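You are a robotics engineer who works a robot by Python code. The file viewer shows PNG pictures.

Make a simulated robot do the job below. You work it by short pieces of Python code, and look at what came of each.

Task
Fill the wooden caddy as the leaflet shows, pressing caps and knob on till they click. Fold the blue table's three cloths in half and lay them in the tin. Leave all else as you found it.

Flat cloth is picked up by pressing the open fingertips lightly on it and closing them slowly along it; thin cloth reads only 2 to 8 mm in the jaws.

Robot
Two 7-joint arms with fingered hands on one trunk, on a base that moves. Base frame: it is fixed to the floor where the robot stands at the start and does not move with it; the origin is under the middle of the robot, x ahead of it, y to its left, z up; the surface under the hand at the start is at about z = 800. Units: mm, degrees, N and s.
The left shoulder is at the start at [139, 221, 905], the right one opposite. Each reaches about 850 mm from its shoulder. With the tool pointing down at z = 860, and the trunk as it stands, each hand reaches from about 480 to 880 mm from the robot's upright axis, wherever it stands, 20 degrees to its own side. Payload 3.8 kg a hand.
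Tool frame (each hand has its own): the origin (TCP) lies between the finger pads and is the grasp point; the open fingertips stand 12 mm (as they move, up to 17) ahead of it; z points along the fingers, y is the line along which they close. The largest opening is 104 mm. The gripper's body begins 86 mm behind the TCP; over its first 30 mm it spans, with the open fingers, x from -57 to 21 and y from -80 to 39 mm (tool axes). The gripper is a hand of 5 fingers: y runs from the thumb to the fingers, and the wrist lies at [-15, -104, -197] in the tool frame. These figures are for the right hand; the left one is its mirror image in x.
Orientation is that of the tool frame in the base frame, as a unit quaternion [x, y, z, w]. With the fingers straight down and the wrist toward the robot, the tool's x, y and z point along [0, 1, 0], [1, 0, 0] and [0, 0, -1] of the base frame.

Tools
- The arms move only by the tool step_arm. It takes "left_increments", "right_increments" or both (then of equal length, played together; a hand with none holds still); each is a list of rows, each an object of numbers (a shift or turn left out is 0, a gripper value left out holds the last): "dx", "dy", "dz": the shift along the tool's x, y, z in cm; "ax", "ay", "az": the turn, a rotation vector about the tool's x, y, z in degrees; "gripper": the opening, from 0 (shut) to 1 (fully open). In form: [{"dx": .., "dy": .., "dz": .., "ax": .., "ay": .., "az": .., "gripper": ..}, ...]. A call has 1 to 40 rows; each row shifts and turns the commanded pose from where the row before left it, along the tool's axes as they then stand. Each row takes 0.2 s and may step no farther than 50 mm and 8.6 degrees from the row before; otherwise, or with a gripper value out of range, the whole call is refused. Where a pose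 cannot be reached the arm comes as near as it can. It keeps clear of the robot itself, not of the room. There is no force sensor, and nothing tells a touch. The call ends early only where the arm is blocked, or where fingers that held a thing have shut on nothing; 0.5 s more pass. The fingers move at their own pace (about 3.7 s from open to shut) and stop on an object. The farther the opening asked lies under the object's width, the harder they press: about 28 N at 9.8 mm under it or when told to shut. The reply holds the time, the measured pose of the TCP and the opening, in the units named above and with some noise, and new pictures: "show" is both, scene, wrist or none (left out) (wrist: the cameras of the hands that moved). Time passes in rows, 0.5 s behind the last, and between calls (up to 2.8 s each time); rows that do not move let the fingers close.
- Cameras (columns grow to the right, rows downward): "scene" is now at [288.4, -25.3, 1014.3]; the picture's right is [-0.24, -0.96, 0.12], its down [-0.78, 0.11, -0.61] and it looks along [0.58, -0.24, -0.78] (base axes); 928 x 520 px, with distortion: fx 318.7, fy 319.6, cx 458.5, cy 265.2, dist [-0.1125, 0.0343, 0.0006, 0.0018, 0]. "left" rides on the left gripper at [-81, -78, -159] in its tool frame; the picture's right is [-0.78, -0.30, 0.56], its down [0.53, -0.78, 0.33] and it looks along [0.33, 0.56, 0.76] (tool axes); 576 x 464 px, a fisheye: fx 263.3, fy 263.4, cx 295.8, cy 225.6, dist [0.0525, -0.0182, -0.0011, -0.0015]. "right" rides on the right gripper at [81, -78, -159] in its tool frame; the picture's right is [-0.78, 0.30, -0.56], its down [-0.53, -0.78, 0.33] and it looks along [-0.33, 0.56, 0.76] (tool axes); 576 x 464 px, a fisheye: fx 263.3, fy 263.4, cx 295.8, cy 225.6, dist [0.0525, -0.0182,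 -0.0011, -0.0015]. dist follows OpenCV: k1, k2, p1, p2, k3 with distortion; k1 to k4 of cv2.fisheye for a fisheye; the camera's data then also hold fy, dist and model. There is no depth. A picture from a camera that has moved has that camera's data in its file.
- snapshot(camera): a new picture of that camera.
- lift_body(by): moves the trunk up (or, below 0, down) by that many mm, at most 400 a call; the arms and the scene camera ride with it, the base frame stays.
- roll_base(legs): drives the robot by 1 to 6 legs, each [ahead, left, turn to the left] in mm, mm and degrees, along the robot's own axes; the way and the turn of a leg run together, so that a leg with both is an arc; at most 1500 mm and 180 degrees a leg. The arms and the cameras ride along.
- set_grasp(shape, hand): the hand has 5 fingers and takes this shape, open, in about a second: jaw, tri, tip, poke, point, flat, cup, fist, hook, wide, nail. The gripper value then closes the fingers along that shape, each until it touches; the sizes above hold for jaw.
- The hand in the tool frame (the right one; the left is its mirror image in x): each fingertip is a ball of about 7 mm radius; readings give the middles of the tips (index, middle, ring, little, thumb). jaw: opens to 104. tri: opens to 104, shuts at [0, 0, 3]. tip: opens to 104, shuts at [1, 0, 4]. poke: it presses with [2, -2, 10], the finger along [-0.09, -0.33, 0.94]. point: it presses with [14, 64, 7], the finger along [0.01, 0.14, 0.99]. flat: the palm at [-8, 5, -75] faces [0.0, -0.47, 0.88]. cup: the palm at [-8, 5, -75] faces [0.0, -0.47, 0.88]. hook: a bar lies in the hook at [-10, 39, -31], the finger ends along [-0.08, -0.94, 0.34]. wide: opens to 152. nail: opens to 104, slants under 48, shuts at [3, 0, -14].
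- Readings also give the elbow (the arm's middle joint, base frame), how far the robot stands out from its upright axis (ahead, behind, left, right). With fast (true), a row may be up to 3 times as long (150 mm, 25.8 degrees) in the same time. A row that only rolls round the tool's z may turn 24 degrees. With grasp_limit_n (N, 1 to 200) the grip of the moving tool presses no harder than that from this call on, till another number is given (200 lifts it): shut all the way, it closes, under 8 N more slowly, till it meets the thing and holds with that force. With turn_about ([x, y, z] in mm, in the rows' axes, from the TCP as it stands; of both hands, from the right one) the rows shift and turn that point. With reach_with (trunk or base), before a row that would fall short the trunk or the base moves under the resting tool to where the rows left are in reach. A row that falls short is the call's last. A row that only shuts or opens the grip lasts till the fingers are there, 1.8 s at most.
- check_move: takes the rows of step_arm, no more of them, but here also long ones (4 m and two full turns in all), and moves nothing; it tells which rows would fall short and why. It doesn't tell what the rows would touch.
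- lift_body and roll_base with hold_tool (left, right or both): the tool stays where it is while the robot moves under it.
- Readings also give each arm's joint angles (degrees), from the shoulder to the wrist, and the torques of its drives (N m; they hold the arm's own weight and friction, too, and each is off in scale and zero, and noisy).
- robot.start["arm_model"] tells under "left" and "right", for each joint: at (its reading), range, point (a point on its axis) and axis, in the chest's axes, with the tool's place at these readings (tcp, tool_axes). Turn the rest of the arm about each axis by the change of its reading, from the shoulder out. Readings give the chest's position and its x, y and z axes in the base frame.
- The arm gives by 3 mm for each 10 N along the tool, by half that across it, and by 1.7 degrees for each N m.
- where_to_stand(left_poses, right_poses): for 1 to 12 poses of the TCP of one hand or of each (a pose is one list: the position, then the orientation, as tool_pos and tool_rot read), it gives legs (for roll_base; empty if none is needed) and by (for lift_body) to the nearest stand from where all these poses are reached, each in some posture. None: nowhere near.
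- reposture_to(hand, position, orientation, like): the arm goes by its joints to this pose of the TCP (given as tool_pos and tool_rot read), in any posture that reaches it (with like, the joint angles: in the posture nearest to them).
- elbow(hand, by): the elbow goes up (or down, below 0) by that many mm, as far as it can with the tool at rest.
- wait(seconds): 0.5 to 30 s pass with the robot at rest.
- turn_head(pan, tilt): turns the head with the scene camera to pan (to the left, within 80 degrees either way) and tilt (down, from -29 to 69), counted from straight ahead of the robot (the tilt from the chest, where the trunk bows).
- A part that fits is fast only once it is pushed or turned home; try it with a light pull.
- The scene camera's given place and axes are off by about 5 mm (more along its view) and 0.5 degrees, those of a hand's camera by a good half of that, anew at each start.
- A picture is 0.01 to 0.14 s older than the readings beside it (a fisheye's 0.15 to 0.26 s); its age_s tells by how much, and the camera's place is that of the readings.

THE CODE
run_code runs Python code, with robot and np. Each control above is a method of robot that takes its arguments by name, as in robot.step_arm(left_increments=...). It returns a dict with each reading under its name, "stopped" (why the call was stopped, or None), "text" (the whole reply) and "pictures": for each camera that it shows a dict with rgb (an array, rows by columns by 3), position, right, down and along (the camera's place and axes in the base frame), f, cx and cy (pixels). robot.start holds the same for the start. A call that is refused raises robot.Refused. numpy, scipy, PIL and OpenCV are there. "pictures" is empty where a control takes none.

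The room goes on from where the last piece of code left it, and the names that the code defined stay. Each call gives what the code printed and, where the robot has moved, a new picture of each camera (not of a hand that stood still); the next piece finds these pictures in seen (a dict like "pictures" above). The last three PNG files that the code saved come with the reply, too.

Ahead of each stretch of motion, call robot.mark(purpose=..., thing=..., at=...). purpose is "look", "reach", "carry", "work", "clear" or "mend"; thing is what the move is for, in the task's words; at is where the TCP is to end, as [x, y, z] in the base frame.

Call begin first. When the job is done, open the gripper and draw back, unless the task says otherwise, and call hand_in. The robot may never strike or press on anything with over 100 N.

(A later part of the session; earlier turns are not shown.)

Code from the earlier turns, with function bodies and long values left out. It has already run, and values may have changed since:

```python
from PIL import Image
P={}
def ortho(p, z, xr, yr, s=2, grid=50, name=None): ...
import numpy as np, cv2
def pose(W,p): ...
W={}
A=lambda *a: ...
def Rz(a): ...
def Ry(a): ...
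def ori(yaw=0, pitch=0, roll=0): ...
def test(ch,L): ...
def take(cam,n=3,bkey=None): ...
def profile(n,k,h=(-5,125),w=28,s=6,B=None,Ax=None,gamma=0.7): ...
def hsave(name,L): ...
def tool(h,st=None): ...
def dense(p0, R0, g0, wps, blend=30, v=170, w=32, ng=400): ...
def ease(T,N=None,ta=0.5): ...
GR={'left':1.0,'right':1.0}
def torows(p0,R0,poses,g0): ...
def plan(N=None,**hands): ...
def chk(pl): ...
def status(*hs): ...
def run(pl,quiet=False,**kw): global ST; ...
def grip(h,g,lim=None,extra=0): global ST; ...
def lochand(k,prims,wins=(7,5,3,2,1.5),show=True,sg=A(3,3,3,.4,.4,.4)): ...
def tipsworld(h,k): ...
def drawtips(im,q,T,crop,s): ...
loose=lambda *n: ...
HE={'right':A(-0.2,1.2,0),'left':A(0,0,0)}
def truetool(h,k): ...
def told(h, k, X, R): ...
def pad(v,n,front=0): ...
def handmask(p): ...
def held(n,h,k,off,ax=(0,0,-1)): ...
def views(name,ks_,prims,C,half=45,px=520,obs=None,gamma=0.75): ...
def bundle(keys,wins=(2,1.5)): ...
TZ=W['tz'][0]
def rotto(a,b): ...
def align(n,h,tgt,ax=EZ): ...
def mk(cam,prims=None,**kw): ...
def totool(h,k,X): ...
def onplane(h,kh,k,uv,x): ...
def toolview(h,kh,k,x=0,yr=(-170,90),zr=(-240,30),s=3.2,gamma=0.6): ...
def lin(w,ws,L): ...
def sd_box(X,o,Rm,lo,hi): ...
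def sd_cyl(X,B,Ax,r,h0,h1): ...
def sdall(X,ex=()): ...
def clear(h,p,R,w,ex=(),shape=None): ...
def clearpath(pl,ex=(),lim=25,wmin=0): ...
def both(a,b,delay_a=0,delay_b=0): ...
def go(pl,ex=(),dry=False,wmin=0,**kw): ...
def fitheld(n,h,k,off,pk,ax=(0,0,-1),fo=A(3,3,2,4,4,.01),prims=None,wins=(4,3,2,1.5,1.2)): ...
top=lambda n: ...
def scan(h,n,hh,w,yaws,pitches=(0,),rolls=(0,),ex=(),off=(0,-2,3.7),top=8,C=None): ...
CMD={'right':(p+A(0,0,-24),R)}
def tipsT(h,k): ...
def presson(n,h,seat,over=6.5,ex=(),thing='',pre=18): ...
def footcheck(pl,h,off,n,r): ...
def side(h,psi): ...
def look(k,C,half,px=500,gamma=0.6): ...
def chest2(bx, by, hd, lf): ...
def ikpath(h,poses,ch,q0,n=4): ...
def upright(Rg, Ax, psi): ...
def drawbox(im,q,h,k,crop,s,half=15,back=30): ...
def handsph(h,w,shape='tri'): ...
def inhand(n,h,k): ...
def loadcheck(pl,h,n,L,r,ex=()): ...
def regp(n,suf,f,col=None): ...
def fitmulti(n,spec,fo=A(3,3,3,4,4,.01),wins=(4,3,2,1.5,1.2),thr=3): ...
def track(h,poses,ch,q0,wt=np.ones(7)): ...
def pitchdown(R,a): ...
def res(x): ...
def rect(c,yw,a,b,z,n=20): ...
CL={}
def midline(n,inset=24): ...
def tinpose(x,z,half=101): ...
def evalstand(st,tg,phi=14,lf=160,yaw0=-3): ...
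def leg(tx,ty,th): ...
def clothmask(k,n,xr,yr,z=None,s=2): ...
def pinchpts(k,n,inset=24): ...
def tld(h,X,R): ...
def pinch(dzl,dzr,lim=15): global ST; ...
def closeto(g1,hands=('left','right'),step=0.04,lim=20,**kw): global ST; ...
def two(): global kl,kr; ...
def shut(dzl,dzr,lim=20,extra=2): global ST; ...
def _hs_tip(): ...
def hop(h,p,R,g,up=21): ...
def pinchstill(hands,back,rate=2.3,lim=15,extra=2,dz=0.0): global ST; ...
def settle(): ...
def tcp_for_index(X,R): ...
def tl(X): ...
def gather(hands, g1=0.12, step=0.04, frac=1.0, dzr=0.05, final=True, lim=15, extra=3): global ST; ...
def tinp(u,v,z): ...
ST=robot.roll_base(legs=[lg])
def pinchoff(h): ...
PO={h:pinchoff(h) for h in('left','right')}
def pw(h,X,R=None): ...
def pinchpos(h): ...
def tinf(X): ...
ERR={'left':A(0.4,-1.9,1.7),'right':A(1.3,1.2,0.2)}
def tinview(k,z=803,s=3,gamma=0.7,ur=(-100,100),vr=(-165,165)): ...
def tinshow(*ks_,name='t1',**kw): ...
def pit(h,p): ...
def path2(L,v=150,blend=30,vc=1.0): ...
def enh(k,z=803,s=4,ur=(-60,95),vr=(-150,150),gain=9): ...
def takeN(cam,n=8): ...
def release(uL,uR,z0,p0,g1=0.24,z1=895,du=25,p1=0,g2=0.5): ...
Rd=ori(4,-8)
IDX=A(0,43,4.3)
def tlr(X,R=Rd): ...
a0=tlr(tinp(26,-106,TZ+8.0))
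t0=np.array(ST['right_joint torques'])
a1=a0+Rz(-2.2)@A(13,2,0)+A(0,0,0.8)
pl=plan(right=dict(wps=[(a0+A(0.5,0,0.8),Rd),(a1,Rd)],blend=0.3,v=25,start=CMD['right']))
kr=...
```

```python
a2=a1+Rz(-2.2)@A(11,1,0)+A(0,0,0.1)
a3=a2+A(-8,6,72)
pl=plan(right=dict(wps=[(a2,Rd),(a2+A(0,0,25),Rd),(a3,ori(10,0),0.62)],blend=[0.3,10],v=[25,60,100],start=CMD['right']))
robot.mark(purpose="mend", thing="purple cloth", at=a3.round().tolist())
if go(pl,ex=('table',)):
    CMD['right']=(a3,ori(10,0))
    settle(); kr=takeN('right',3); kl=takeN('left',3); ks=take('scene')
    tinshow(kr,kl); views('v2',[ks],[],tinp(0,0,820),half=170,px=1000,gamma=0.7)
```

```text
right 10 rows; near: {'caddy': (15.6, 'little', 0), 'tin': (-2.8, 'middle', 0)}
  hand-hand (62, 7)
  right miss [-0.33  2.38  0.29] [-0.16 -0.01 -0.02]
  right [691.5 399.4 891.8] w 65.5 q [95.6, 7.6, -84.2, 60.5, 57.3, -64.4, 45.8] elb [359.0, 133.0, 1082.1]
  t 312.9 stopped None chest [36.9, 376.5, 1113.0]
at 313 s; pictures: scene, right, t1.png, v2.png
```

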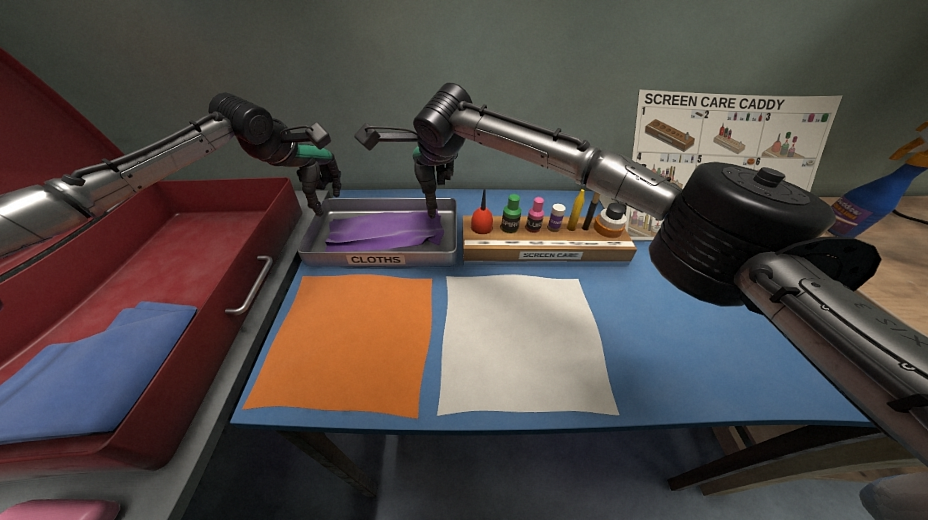

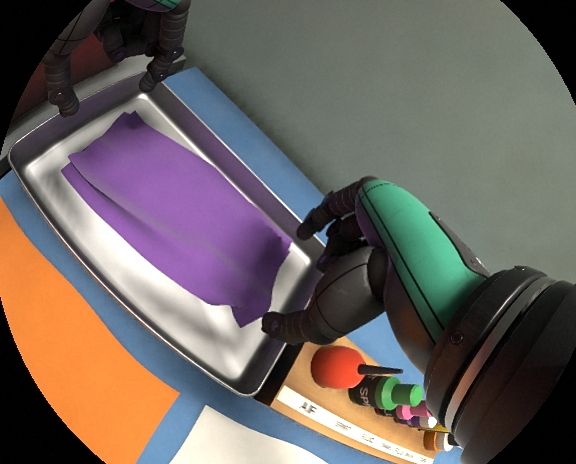

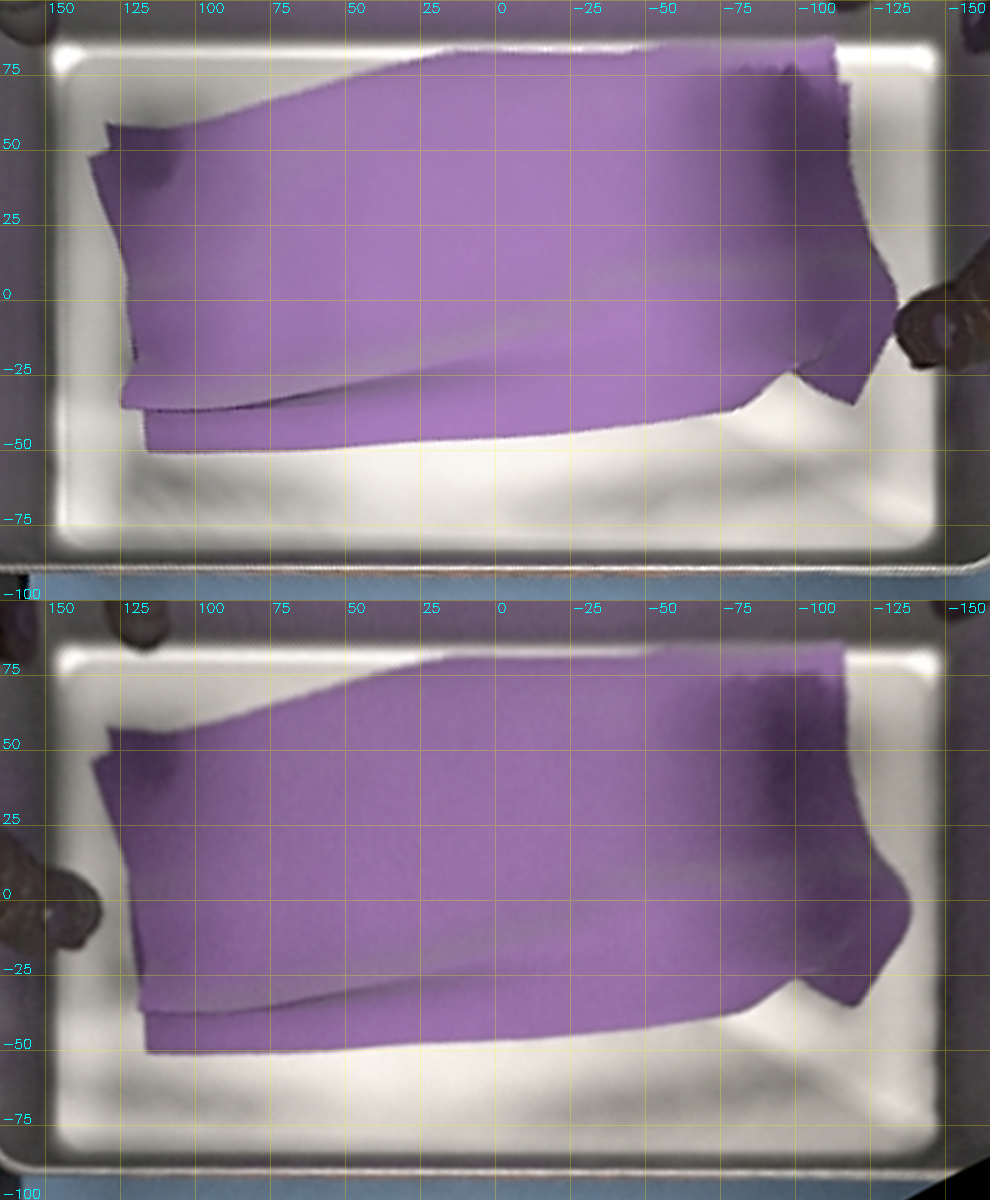

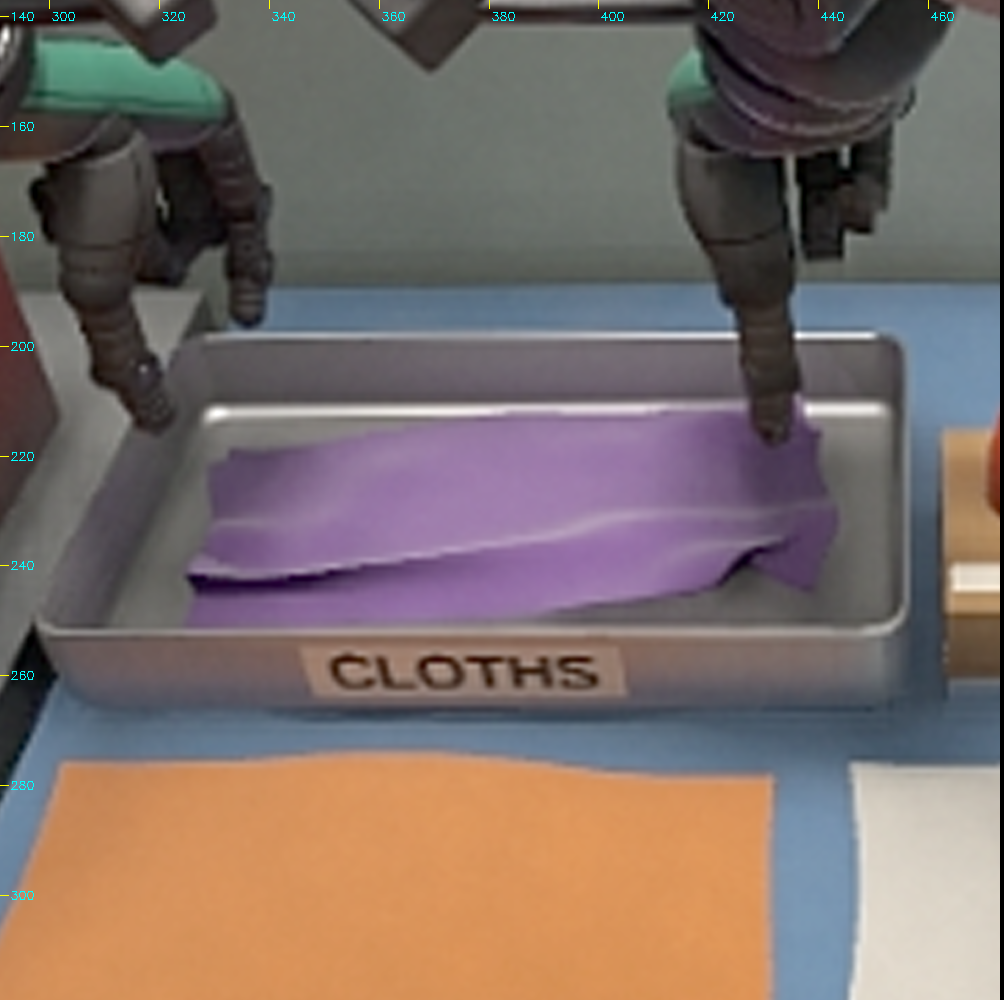

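```python
def clothframe(k,n):
    c=CL[n]; xr=(c[:,0].min()-14,c[:,0].max()+14); yr=(c[:,1].min()-12,c[:,1].max()+12); s=2
    m=clothmask(k,n,xr,yr); nl,lab,st,_=cv2.connectedComponentsWithStats(m.astype(np.uint8)); m=lab==1+st[1:,4].argmax()
    i,j=np.nonzero(m); X=np.c_[xr[1]-i/s,yr[1]-j/s,np.zeros(len(i))]; c0=np.r_[c.mean(0),0]
    return c0,(X-c0)@Rz(-3.3)
def starts(k,n,a=30.5,inset=22,phi=10,bias=1.5):
    c0,Y=clothframe(k,n); out={}
    for h,s in(('left',1),('right',-1)):
        mm=np.abs(Y[:,0])<25; ye=s*np.percentile(s*Y[mm,1],99); yi=ye-s*inset
        mm=np.abs(Y[:,1]-yi)<12; lo,hi=np.percentile(Y[mm,0],[0.3,99.7]); xm=(lo+hi)/2+bias
        R=ori(-3.3-s*phi,-1.0); idx=c0+Rz(-3.3)@A(xm+a*np.cos(np.radians(phi)),yi,0); tcp=idx-a*R[:,1]; tcp[2]=0
        th=(tcp-a*R[:,1]-c0)@Rz(-3.3); mm=np.abs(Y[:,0]-th[0])<6
        print(h,'edges',lo.round(1),hi.round(1),'side',ye.round(1),'thumb inset',(s*(s*np.percentile(s*Y[mm,1],99.5)-th[1])).round(1),tcp)
        out[h]=(tcp,R)
    return out
S=starts(ks,'white'); G0=0.45
for h in('left','right'): CMD[h]=tool(h)
ERR={'left':A(-0.5,-1,1),'right':A(1.7,0.7,0)}
hv={h:tld(h,S[h][0]+A(0,0,TZ+42),S[h][1]) for h in S}
pl=plan(left=dict(wps=[(A(570,560,905),None,G0),(hv['left']+A(20,20,45),S['left'][1],G0),(hv['left'],S['left'][1],G0)],blend=50,v=[170,170,110],start=CMD['left']),
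        right=dict(wps=[(A(555,357,905),None,G0),(hv['right']+A(20,20,45),S['right'][1],G0),(hv['right'],S['right'][1],G0)],blend=50,v=[170,170,110],start=CMD['right']))
robot.mark(purpose="reach", thing="white cloth", at=(hv['right']-A(0,0,32)).round().tolist())
if go(pl):
    for h in('left','right'): CMD[h]=pl[h][1][-1][:2]
    kr=mk('right'); kl=mk('left'); EK={'right':kr,'left':kl}
    for h,k in(('left',kl),('right',kr)): print(h,truetool(h,k)[0],truetool(h,k)[0]-tool(h)[0],ST[h+'_fingertips'])
```

```text
left edges -121.2 126.9 side 119.7 thumb inset 13.8 [455.56 356.7    0.  ]
right edges -124.0 124.7 side -128.9 thumb inset 10.2 [440.71 142.06   0.  ]
  left 16 rows; near: {}
  right 16 rows; near: {}
  hand-hand (85, 0)
  left miss [-0.09 -0.58 -0.51] [0.13 0.04 0.06]
  right miss [ 0.37 -0.31  0.27] [ 0.06 -0.02  0.11]
  left [456.  358.7 842.4] w 46.5 q [85.0, 34.0, -87.1, 123.5, 40.5, -84.7, 78.7] elb [338.1, 725.2, 1037.0]
  right [436.5 141.9 842.5] w 46.2 q [86.3, 81.5, -88.7, 137.6, 48.9, -60.4, 57.6] elb [126.0, -133.0, 1088.9]
  t 316.6 stopped None chest [36.7, 376.3, 1113.1]
R200 e [ 1.69  0.68 -0.32 -0.15 -0.1   0.13] {'R200': (283, 0.1)} sd [0.11 0.15 0.21 0.05 0.06 0.04]
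L201 e [-1.62  0.88  0.85 -0.29  0.28 -0.09] {'L201': (264, 0.13)} sd [0.14 0.13 0.14 0.04 0.07 0.04]
left [454.34 357.99 840.61] [-1.66 -0.71 -1.79] [[-0.2, 31.5, 2.8], [8.8, -3.1, -46.8], [25.1, -6.7, -55.5], [36.6, -8.5, -61.5], [0.0, -32.3, 2.8]]
right [441.07 141.75 841.21] [ 4.57 -0.15 -1.29] [[-0.5, 30.1, 4.2], [-8.8, -3.8, -47.1], [-24.5, -7.3, -56.0], [-35.7, -7.8, -61.7], [-0.3, -30.7, 2.5]]
at 317 s; pictures: scene, right, left
```

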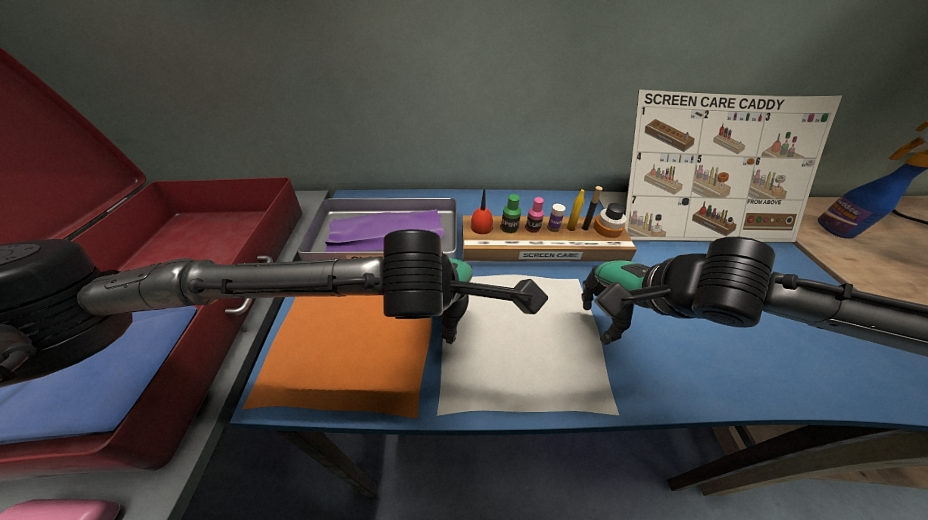

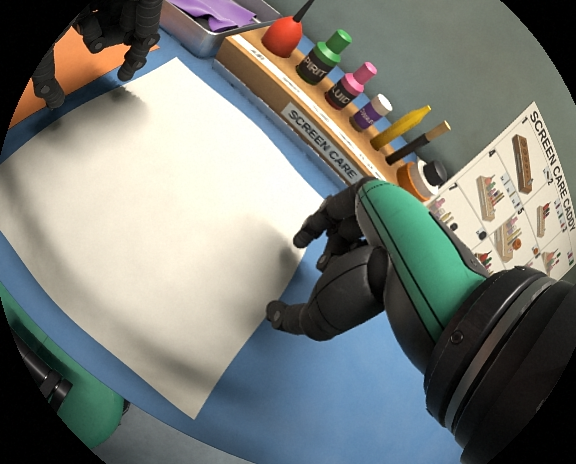

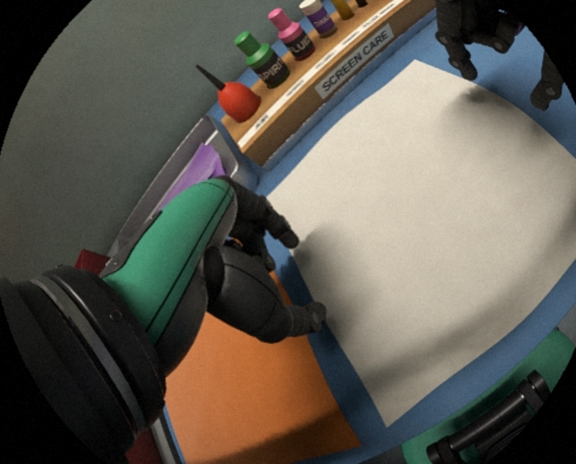

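```python
def touchdown(S,zl=808.6,zr=809.0,thing=''):
    global ST
    m0={h:tool(h)[0]-CMD[h][0] for h in S}; t0={h:np.array(ST[h+'_joint torques']) for h in S}; T={}
    for h,z in(('left',zl),('right',zr)):
        p,R=told(h,EK[h],S[h][0]+A(0,0,z),S[h][1]); T[h]=(p-m0[h]*0.7,R)
    pl=plan(**{h:dict(wps=[(T[h][0]+A(0,0,7),T[h][1]),T[h]],blend=2,v=[70,15],start=CMD[h]) for h in S})
    robot.mark(purpose="reach", thing=thing, at=T['right'][0].round().tolist())
    if go(pl,ex=('table',)):
        for h in S: CMD[h]=T[h]; print(h,'press',(tool(h)[0]-CMD[h][0]-m0[h]*0.7)[2].round(2),np.array(ST[h+'_joint torques'])-t0[h],[ST[h+'_fingertips'][i] for i in(0,4)])
touchdown(S,thing='white cloth')
two(); L=S['left'][0]; R_=S['right'][0]
views('v1',[kl,kr],[],R_+A(0,0,TZ+8),half=55,px=600); views('v2',[kr,kl],[],L+A(0,0,TZ+8),half=55,px=600)
```

```text
left 7 rows; near: {}
  right 7 rows; near: {}
  hand-hand (90, 3)
  left miss [-0.18 -0.71  0.76] [ 0.29 -0.05 -0.19]
  right miss [ 0.52 -0.24  0.89] [-0.09 -0.12  0.24]
  left [457.1 357.1 811.5] w 47.6 q [83.4, 33.2, -90.7, 121.6, 36.4, -82.2, 80.1] elb [338.2, 721.2, 1026.0]
  right [436.4 142.2 811. ] w 45.8 q [82.5, 80.3, -90.9, 136.0, 42.7, -57.4, 60.3] elb [131.1, -132.1, 1080.0]
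  t 318.5 stopped None chest [36.7, 376.0, 1111.9]
left press 1.11 [-0.43 -0.1  -0.99  0.11  0.34 -0.26 -0.03] [[0.2, 29.8, 3.1], [0.3, -31.6, 3.3]]
right press 0.71 [-0.58  1.   -0.34  0.58  0.04 -0.05 -0.01] [[-0.5, 30.1, 4.2], [-0.3, -30.7, 2.5]]
at 318 s; pictures: scene, right, left, v1.png, v2.png
```

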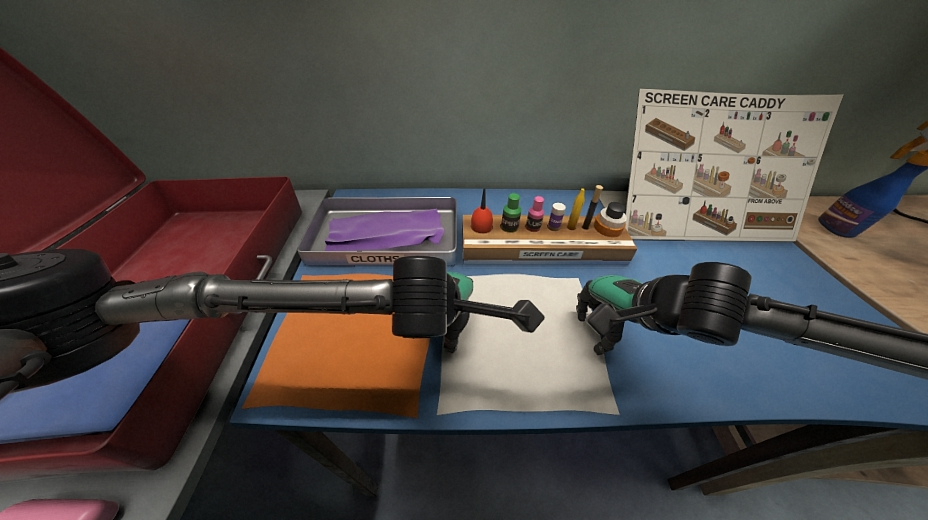

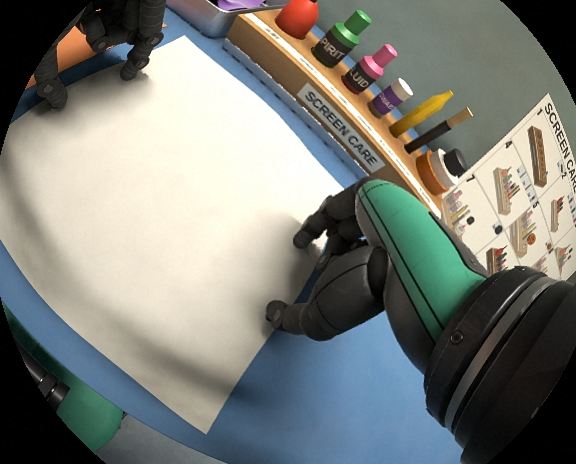

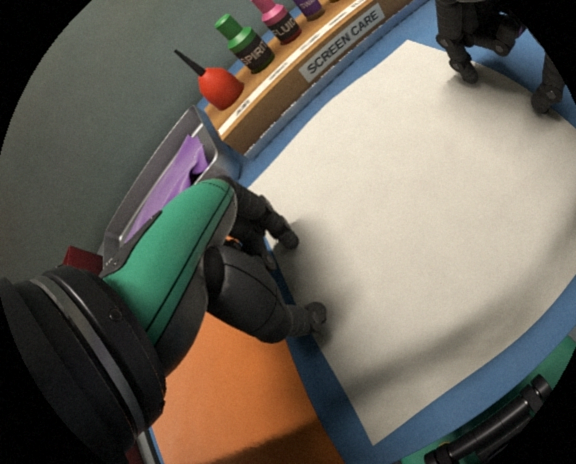

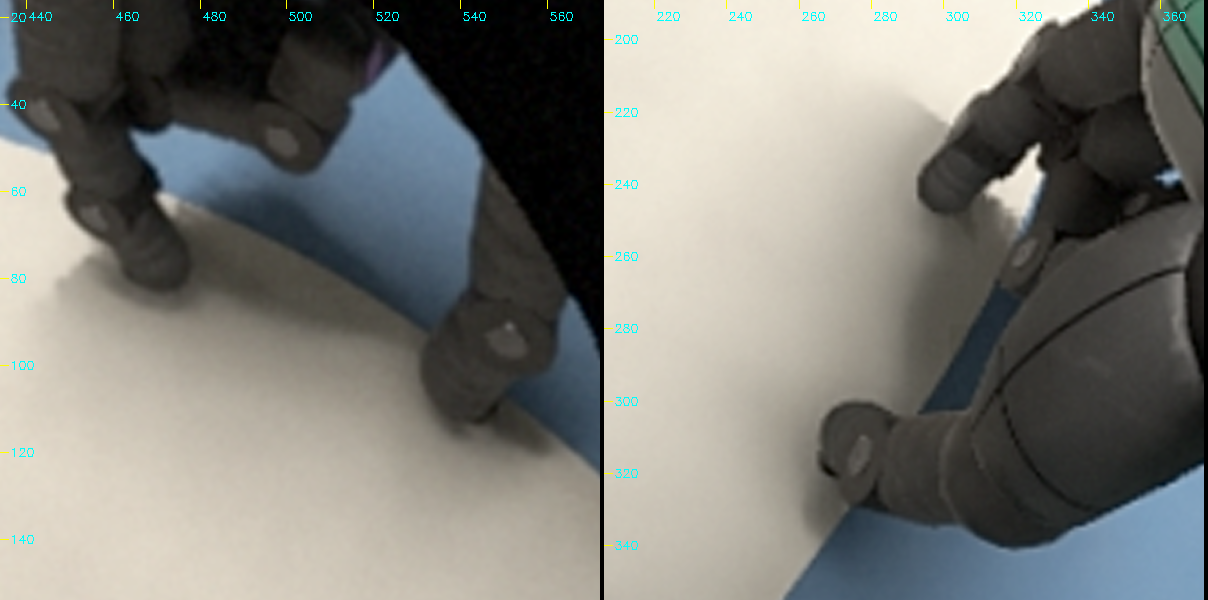

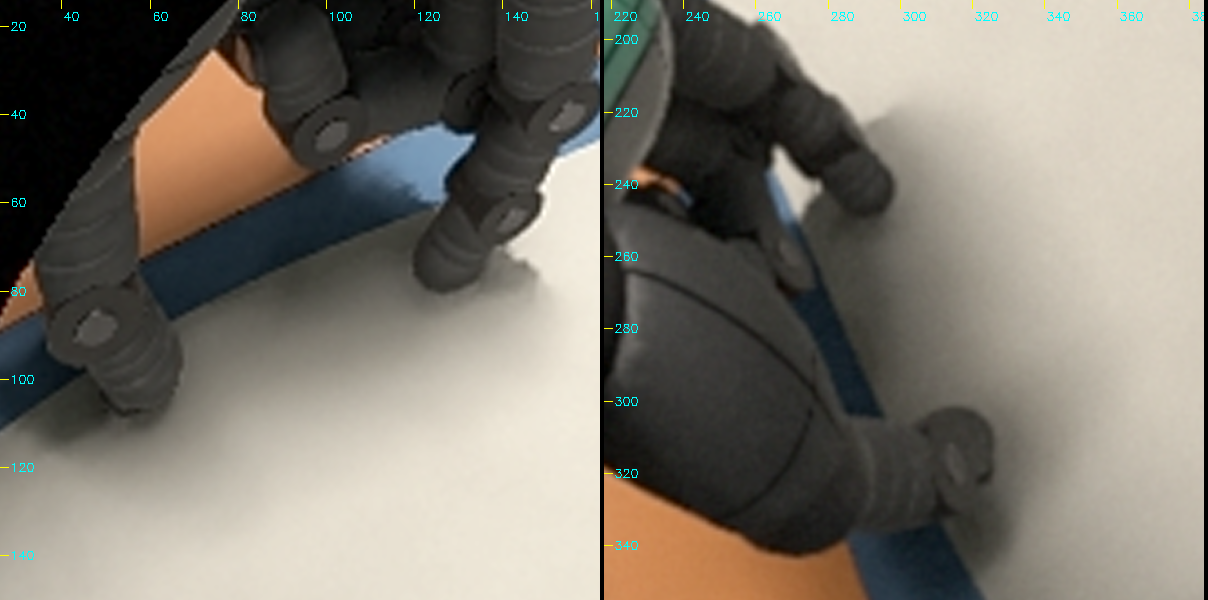

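```python
def gather2(g1=0.17,step=0.04,frac=1.0,dzr=0.035,phi=10,dz0={'left':0,'right':0},final=False,lim=12,hands=('left','right')):
    global ST
    g0=GR[hands[0]]; n=max(1,int(round((g0-g1)/step))); dg=(g0-g1)/n; b=dg*103/2*frac; c,s=np.cos(np.radians(2*phi)),np.sin(np.radians(2*phi))
    RW={}
    for h in hands:
        sg=1 if h=='right' else -1
        rows=[{'dx':sg*b*s/10,'dy':-b*c/10,'dz':(b*dzr+dz0[h]*(i==0))/10+1e-4,'gripper':round(g0-dg*(i+1),4)} for i in range(n)]
        if final: rows+=[{'dy':-0.1,'dz':0.005,'gripper':0.0}]+[{'dz':0}]*5
        RW[h]=rows
    ST=robot.step_arm(**{h+'_increments':RW[h] for h in hands},grasp_limit_n=lim)
    for h in hands:
        GR[h]=0.0 if final else g1; p,R=CMD[h]; d=sum(A(r.get('dx',0),r.get('dy',0),r.get('dz',0)) for r in RW[h])*10; CMD[h]=(p+R@d,R); T=np.array(ST[h+'_fingertips'])
        print(h,ST[h+'_width'],'miss',tool(h)[0]-CMD[h][0],T[0],T[4],'gap',np.linalg.norm(T[0]-T[4]).round(1))
    if ST['stopped']:
        for h in('left','right'): CMD[h]=tool(h)
    print(ST['stopped'],ST['clock'])
def clothlook(n):
    c=CL[n]; settle(); two()
    hsave('o1',[ortho(pose(W,P[k]),TZ+1,(int(c[:,0].min())-10,int(c[:,0].max())+15),(int(c[:,1].min())-25,int(c[:,1].max())+25),s=2.5,grid=50) for k in(kr,kl)])
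    views('v1',[kl,kr],[],tool('right')[0]*A(1,1,0)+A(4,0,TZ+10),half=55,px=600); views('v2',[kr,kl],[],tool('left')[0]*A(1,1,0)+A(0,0,TZ+10),half=55,px=600)
robot.mark(purpose="work", thing="white cloth", at=(CMD['right'][0]-A(19,0,0)).round().tolist())
gather2(0.17,dz0={'left':0,'right':0.3})
clothlook('white')
```

```text
left 27.6 miss [1.15 0.29 1.21] [ 0.2 21.9  3.8] [  0.3 -15.1   2.3] gap 37.0
right 15.4 miss [ 0.65 -0.39  0.14] [1.8 9.7 2.2] [ 1.4 -6.9  0. ] gap 16.7
None 320.3
at 321 s; pictures: scene, right, left, o1.png, v1.png, v2.png
```

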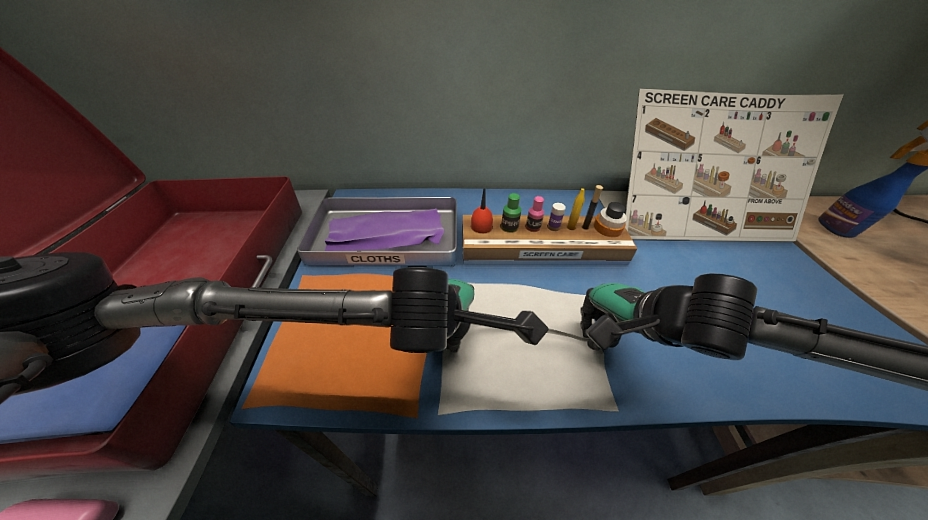

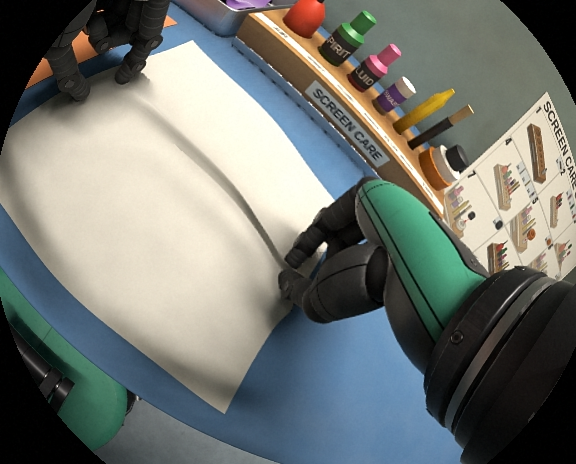

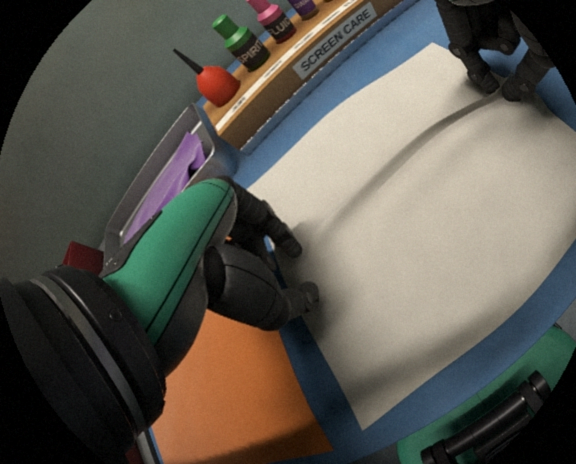

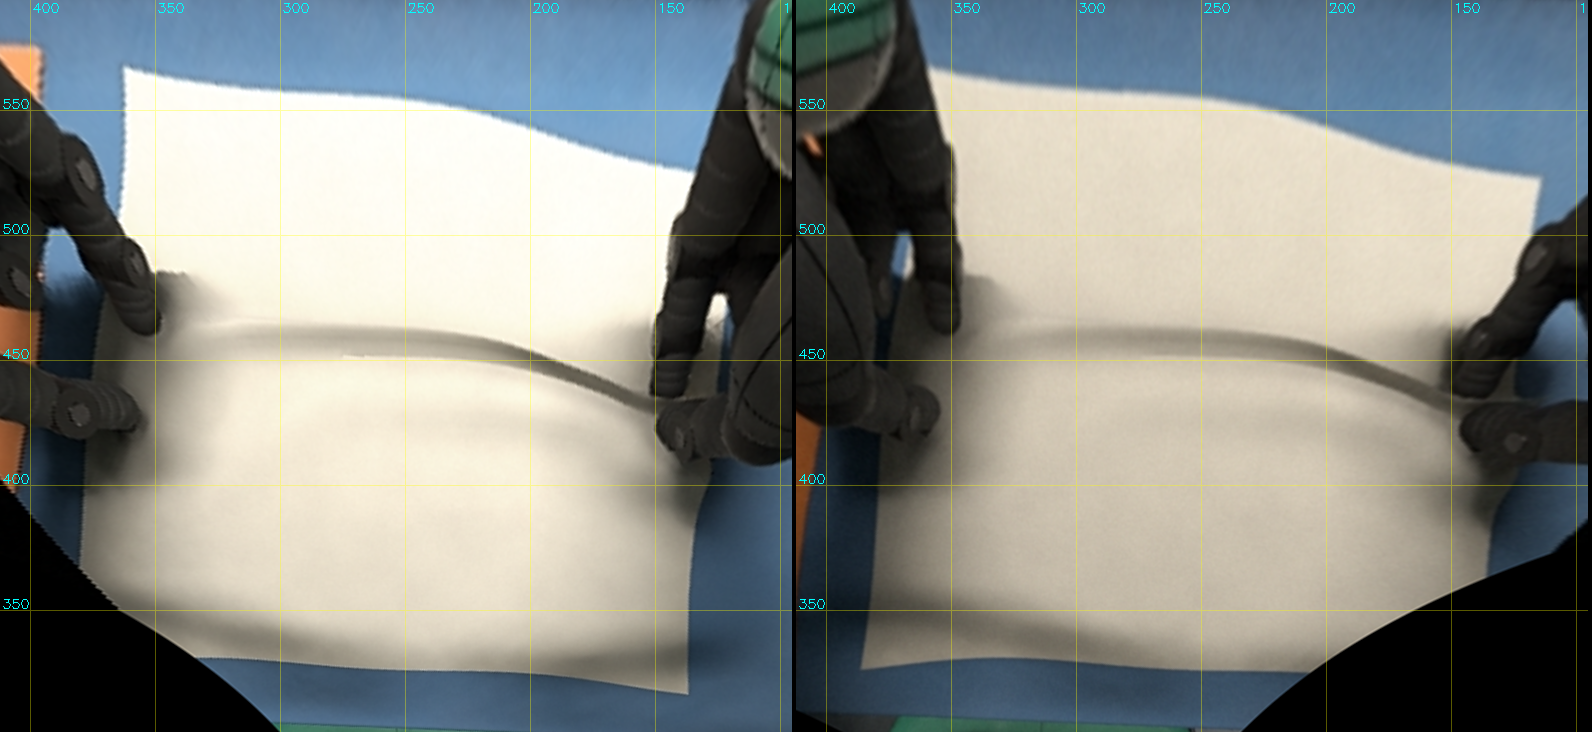

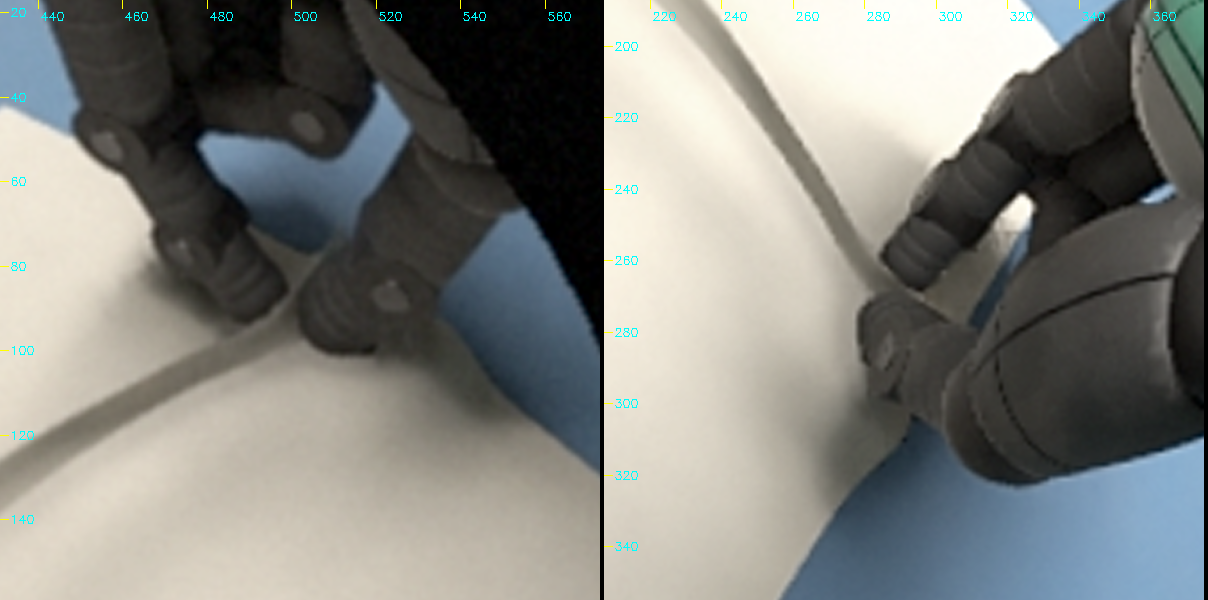

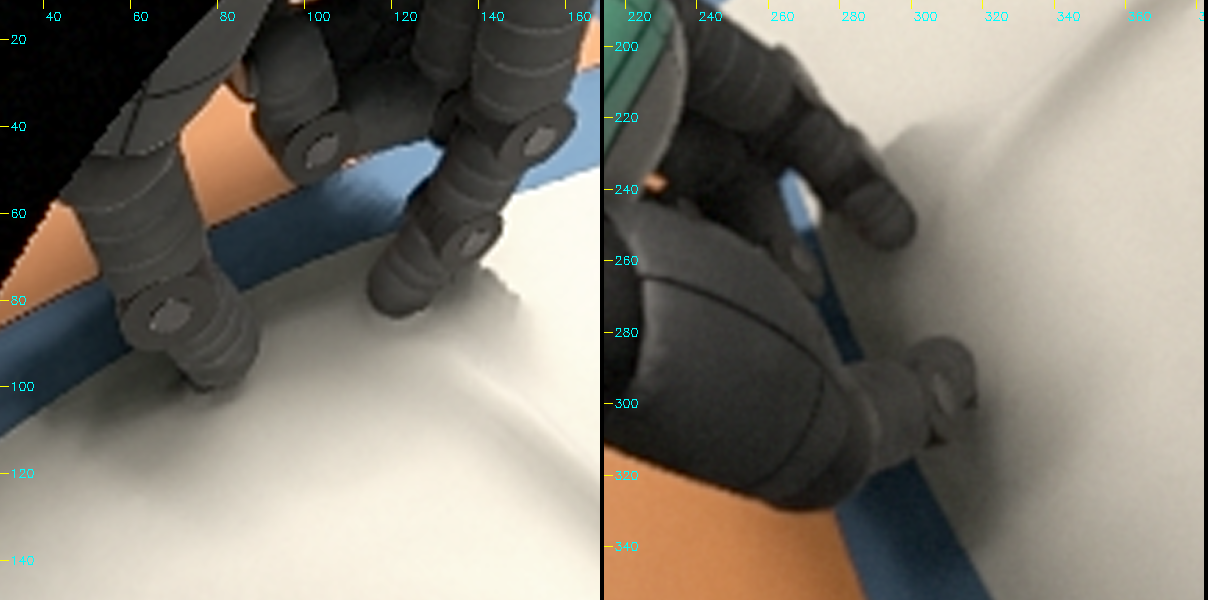

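```python
c,s=np.cos(np.radians(20)),np.sin(np.radians(20)); b=2.6
rl=[{'dx':-b*s/10,'dy':-b*c/10,'dz':0.012,'gripper':g} for g in(0.13,0.09,0.0)]+[{'dy':-0.12,'dz':0.006}]+[{'dz':0}]*5
rr=[{'dz':0.0001,'gripper':0.0}]+[{'dz':0}]*8
def rowsboth(rl,rr,lim=12):
    global ST
    ST=robot.step_arm(left_increments=rl,right_increments=rr,grasp_limit_n=lim)
    for h,rw in(('left',rl),('right',rr)):
        gs=[r['gripper'] for r in rw if 'gripper' in r]
        if gs: GR[h]=gs[-1]
        p,R=CMD[h]; d=sum(A(r.get('dx',0),r.get('dy',0),r.get('dz',0)) for r in rw)*10; CMD[h]=(p+R@d,R); T=np.array(ST[h+'_fingertips'])
        print(h,ST[h+'_width'],'miss',tool(h)[0]-CMD[h][0],T[0],T[4],'gap',np.linalg.norm(T[0]-T[4]).round(1))
    if ST['stopped']:
        for h in('left','right'): CMD[h]=tool(h)
    print(ST['stopped'],ST['clock'])
rowsboth(rl,rr)
clothlook('white')
```

```text
left 0.0 miss [ 0.57 -0.67  1.33] [-1.7  4.9  4.8] [ 0.2 -2.9  4. ] gap 8.1
right 8.0 miss [ 0.65 -0.49  0.34] [0.7 7.1 2.5] [ 1.1 -7.   2.2] gap 14.1
None 322.9
at 323 s; pictures: scene, right, left, o1.png, v1.png, v2.png
```

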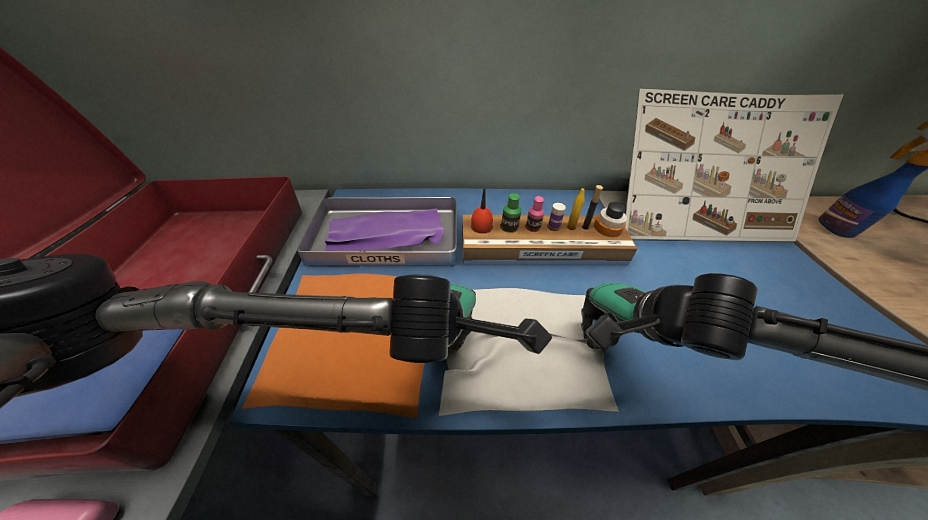

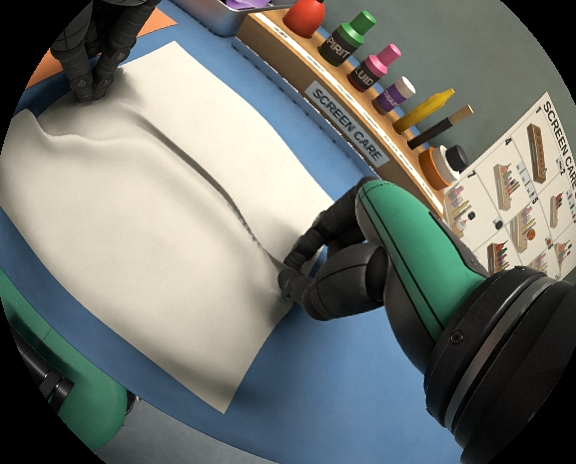

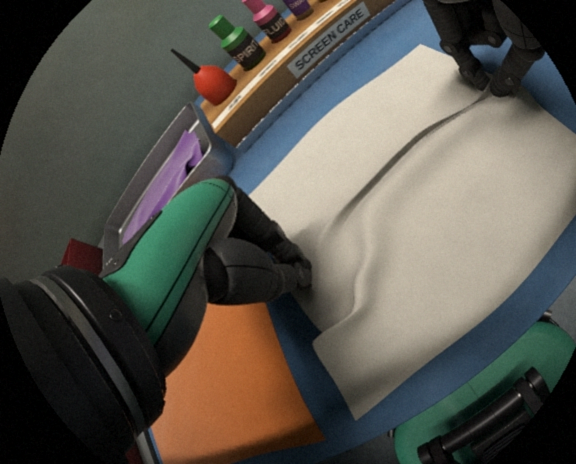

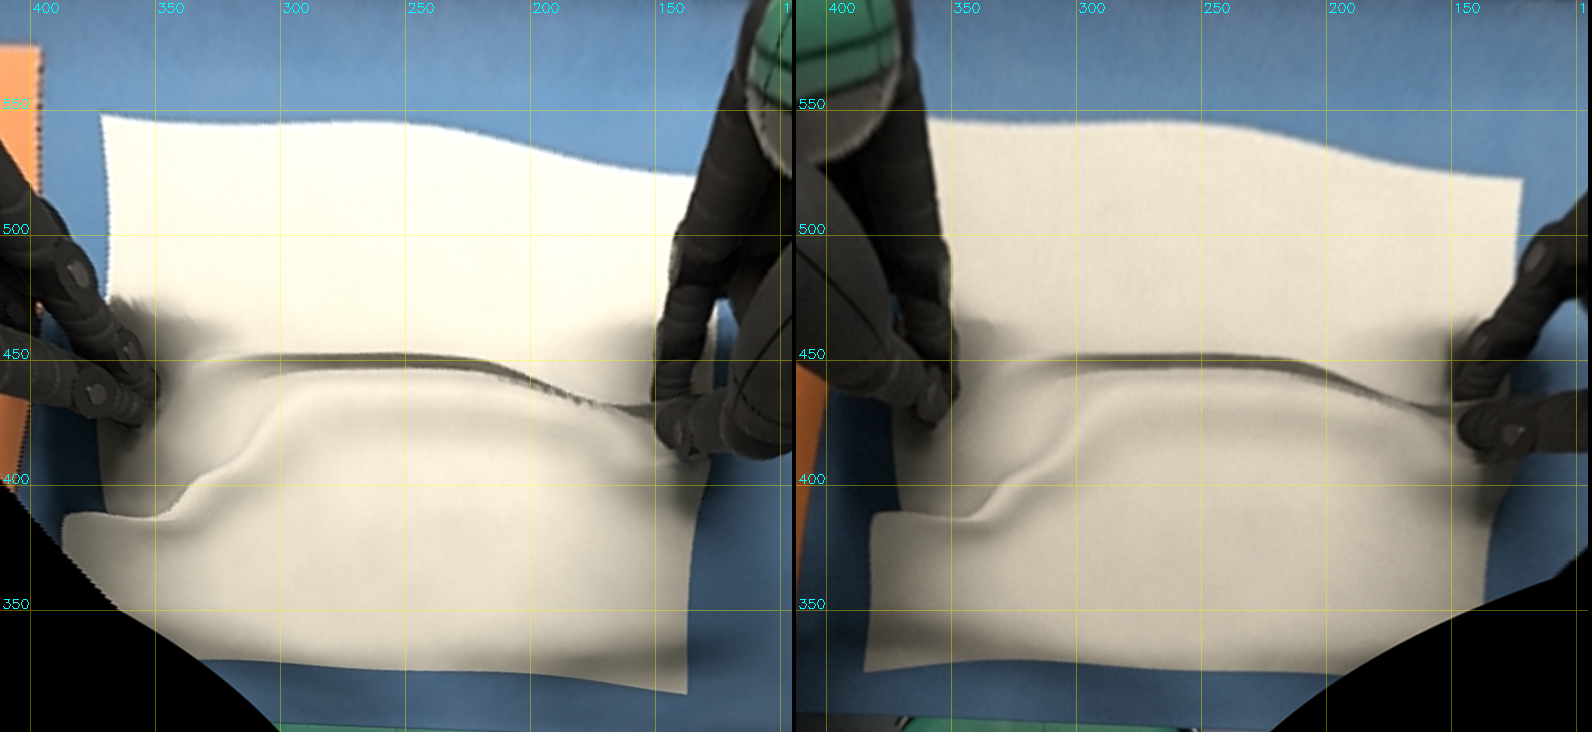

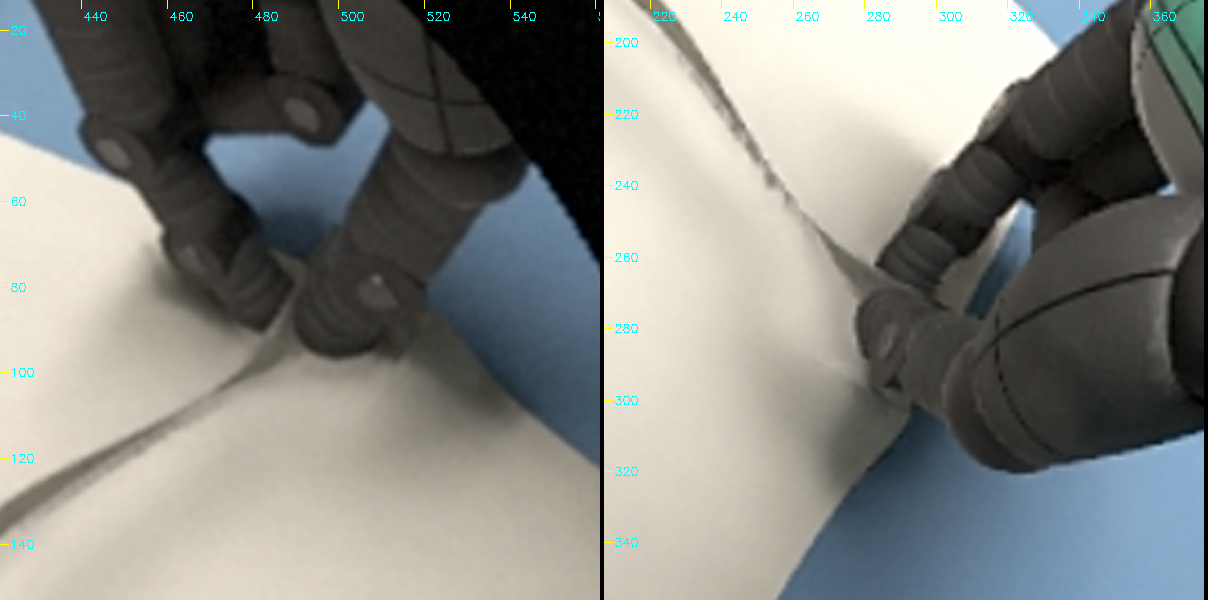

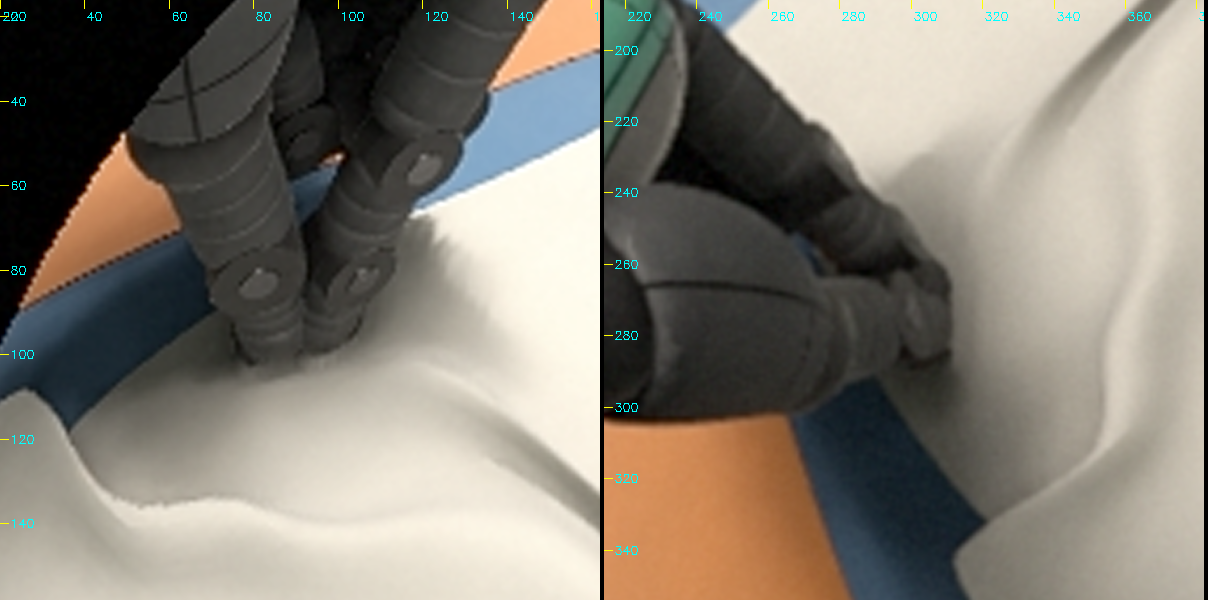

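```python
p,R=CMD['left']; pr,Rr=CMD['right']
a=plan(left=dict(wps=[(p+A(0,0,22),R,0.1),(p+A(8,0,38),R,0.42)],blend=8,v=50,start=CMD['left']))
b=plan(right=dict(wps=[(pr+A(0,0,48),Rr)],v=40,start=CMD['right']),N=len(a['left'][0])); pl={**a,**b}
robot.mark(purpose="mend", thing="white cloth", at=(pr+A(0,0,48)).round().tolist())
go(pl,ex=('table',))
for h in('left','right'): CMD[h]=pl[h][1][-1][:2] if not ST['stopped'] else tool(h)
print(ST['right_fingertips'])
settle(); two(); c=CL['white']
hsave('o1',[ortho(pose(W,P[k]),TZ+1,(300,595),(95,412),s=2.5,grid=50) for k in(kr,kl)])
views('v2',[kr,kl],[],A(430,350,TZ+10),half=100,px=800)
```

```text
left 11 rows; near: {}
  right 11 rows; near: {}
  hand-hand (60, 4)
  left miss [ 0.27 -0.37 -0.17] [ 0.07  0.22 -0.12]
  right miss [ 0.45 -0.79  0.74] [-0.09 -0.12  0.33]
  left [442.3 355.1 847.9] w 42.7 q [85.6, 33.1, -87.3, 125.6, 40.7, -87.2, 80.7] elb [341.1, 721.1, 1037.9]
  right [422.3 145.  858.3] w 8.0 q [86.0, 83.7, -85.6, 141.3, 51.1, -62.6, 57.6] elb [116.0, -135.0, 1092.2]
  t 325.6 stopped None chest [36.7, 376.1, 1112.8]
[[0.7, 7.1, 2.5], [-8.3, -1.8, -59.1], [-26.8, -4.9, -65.9], [-36.9, -6.0, -69.9], [0.2, -6.3, 0.7]]
at 326 s; pictures: scene, right, left, o1.png, v2.png
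```

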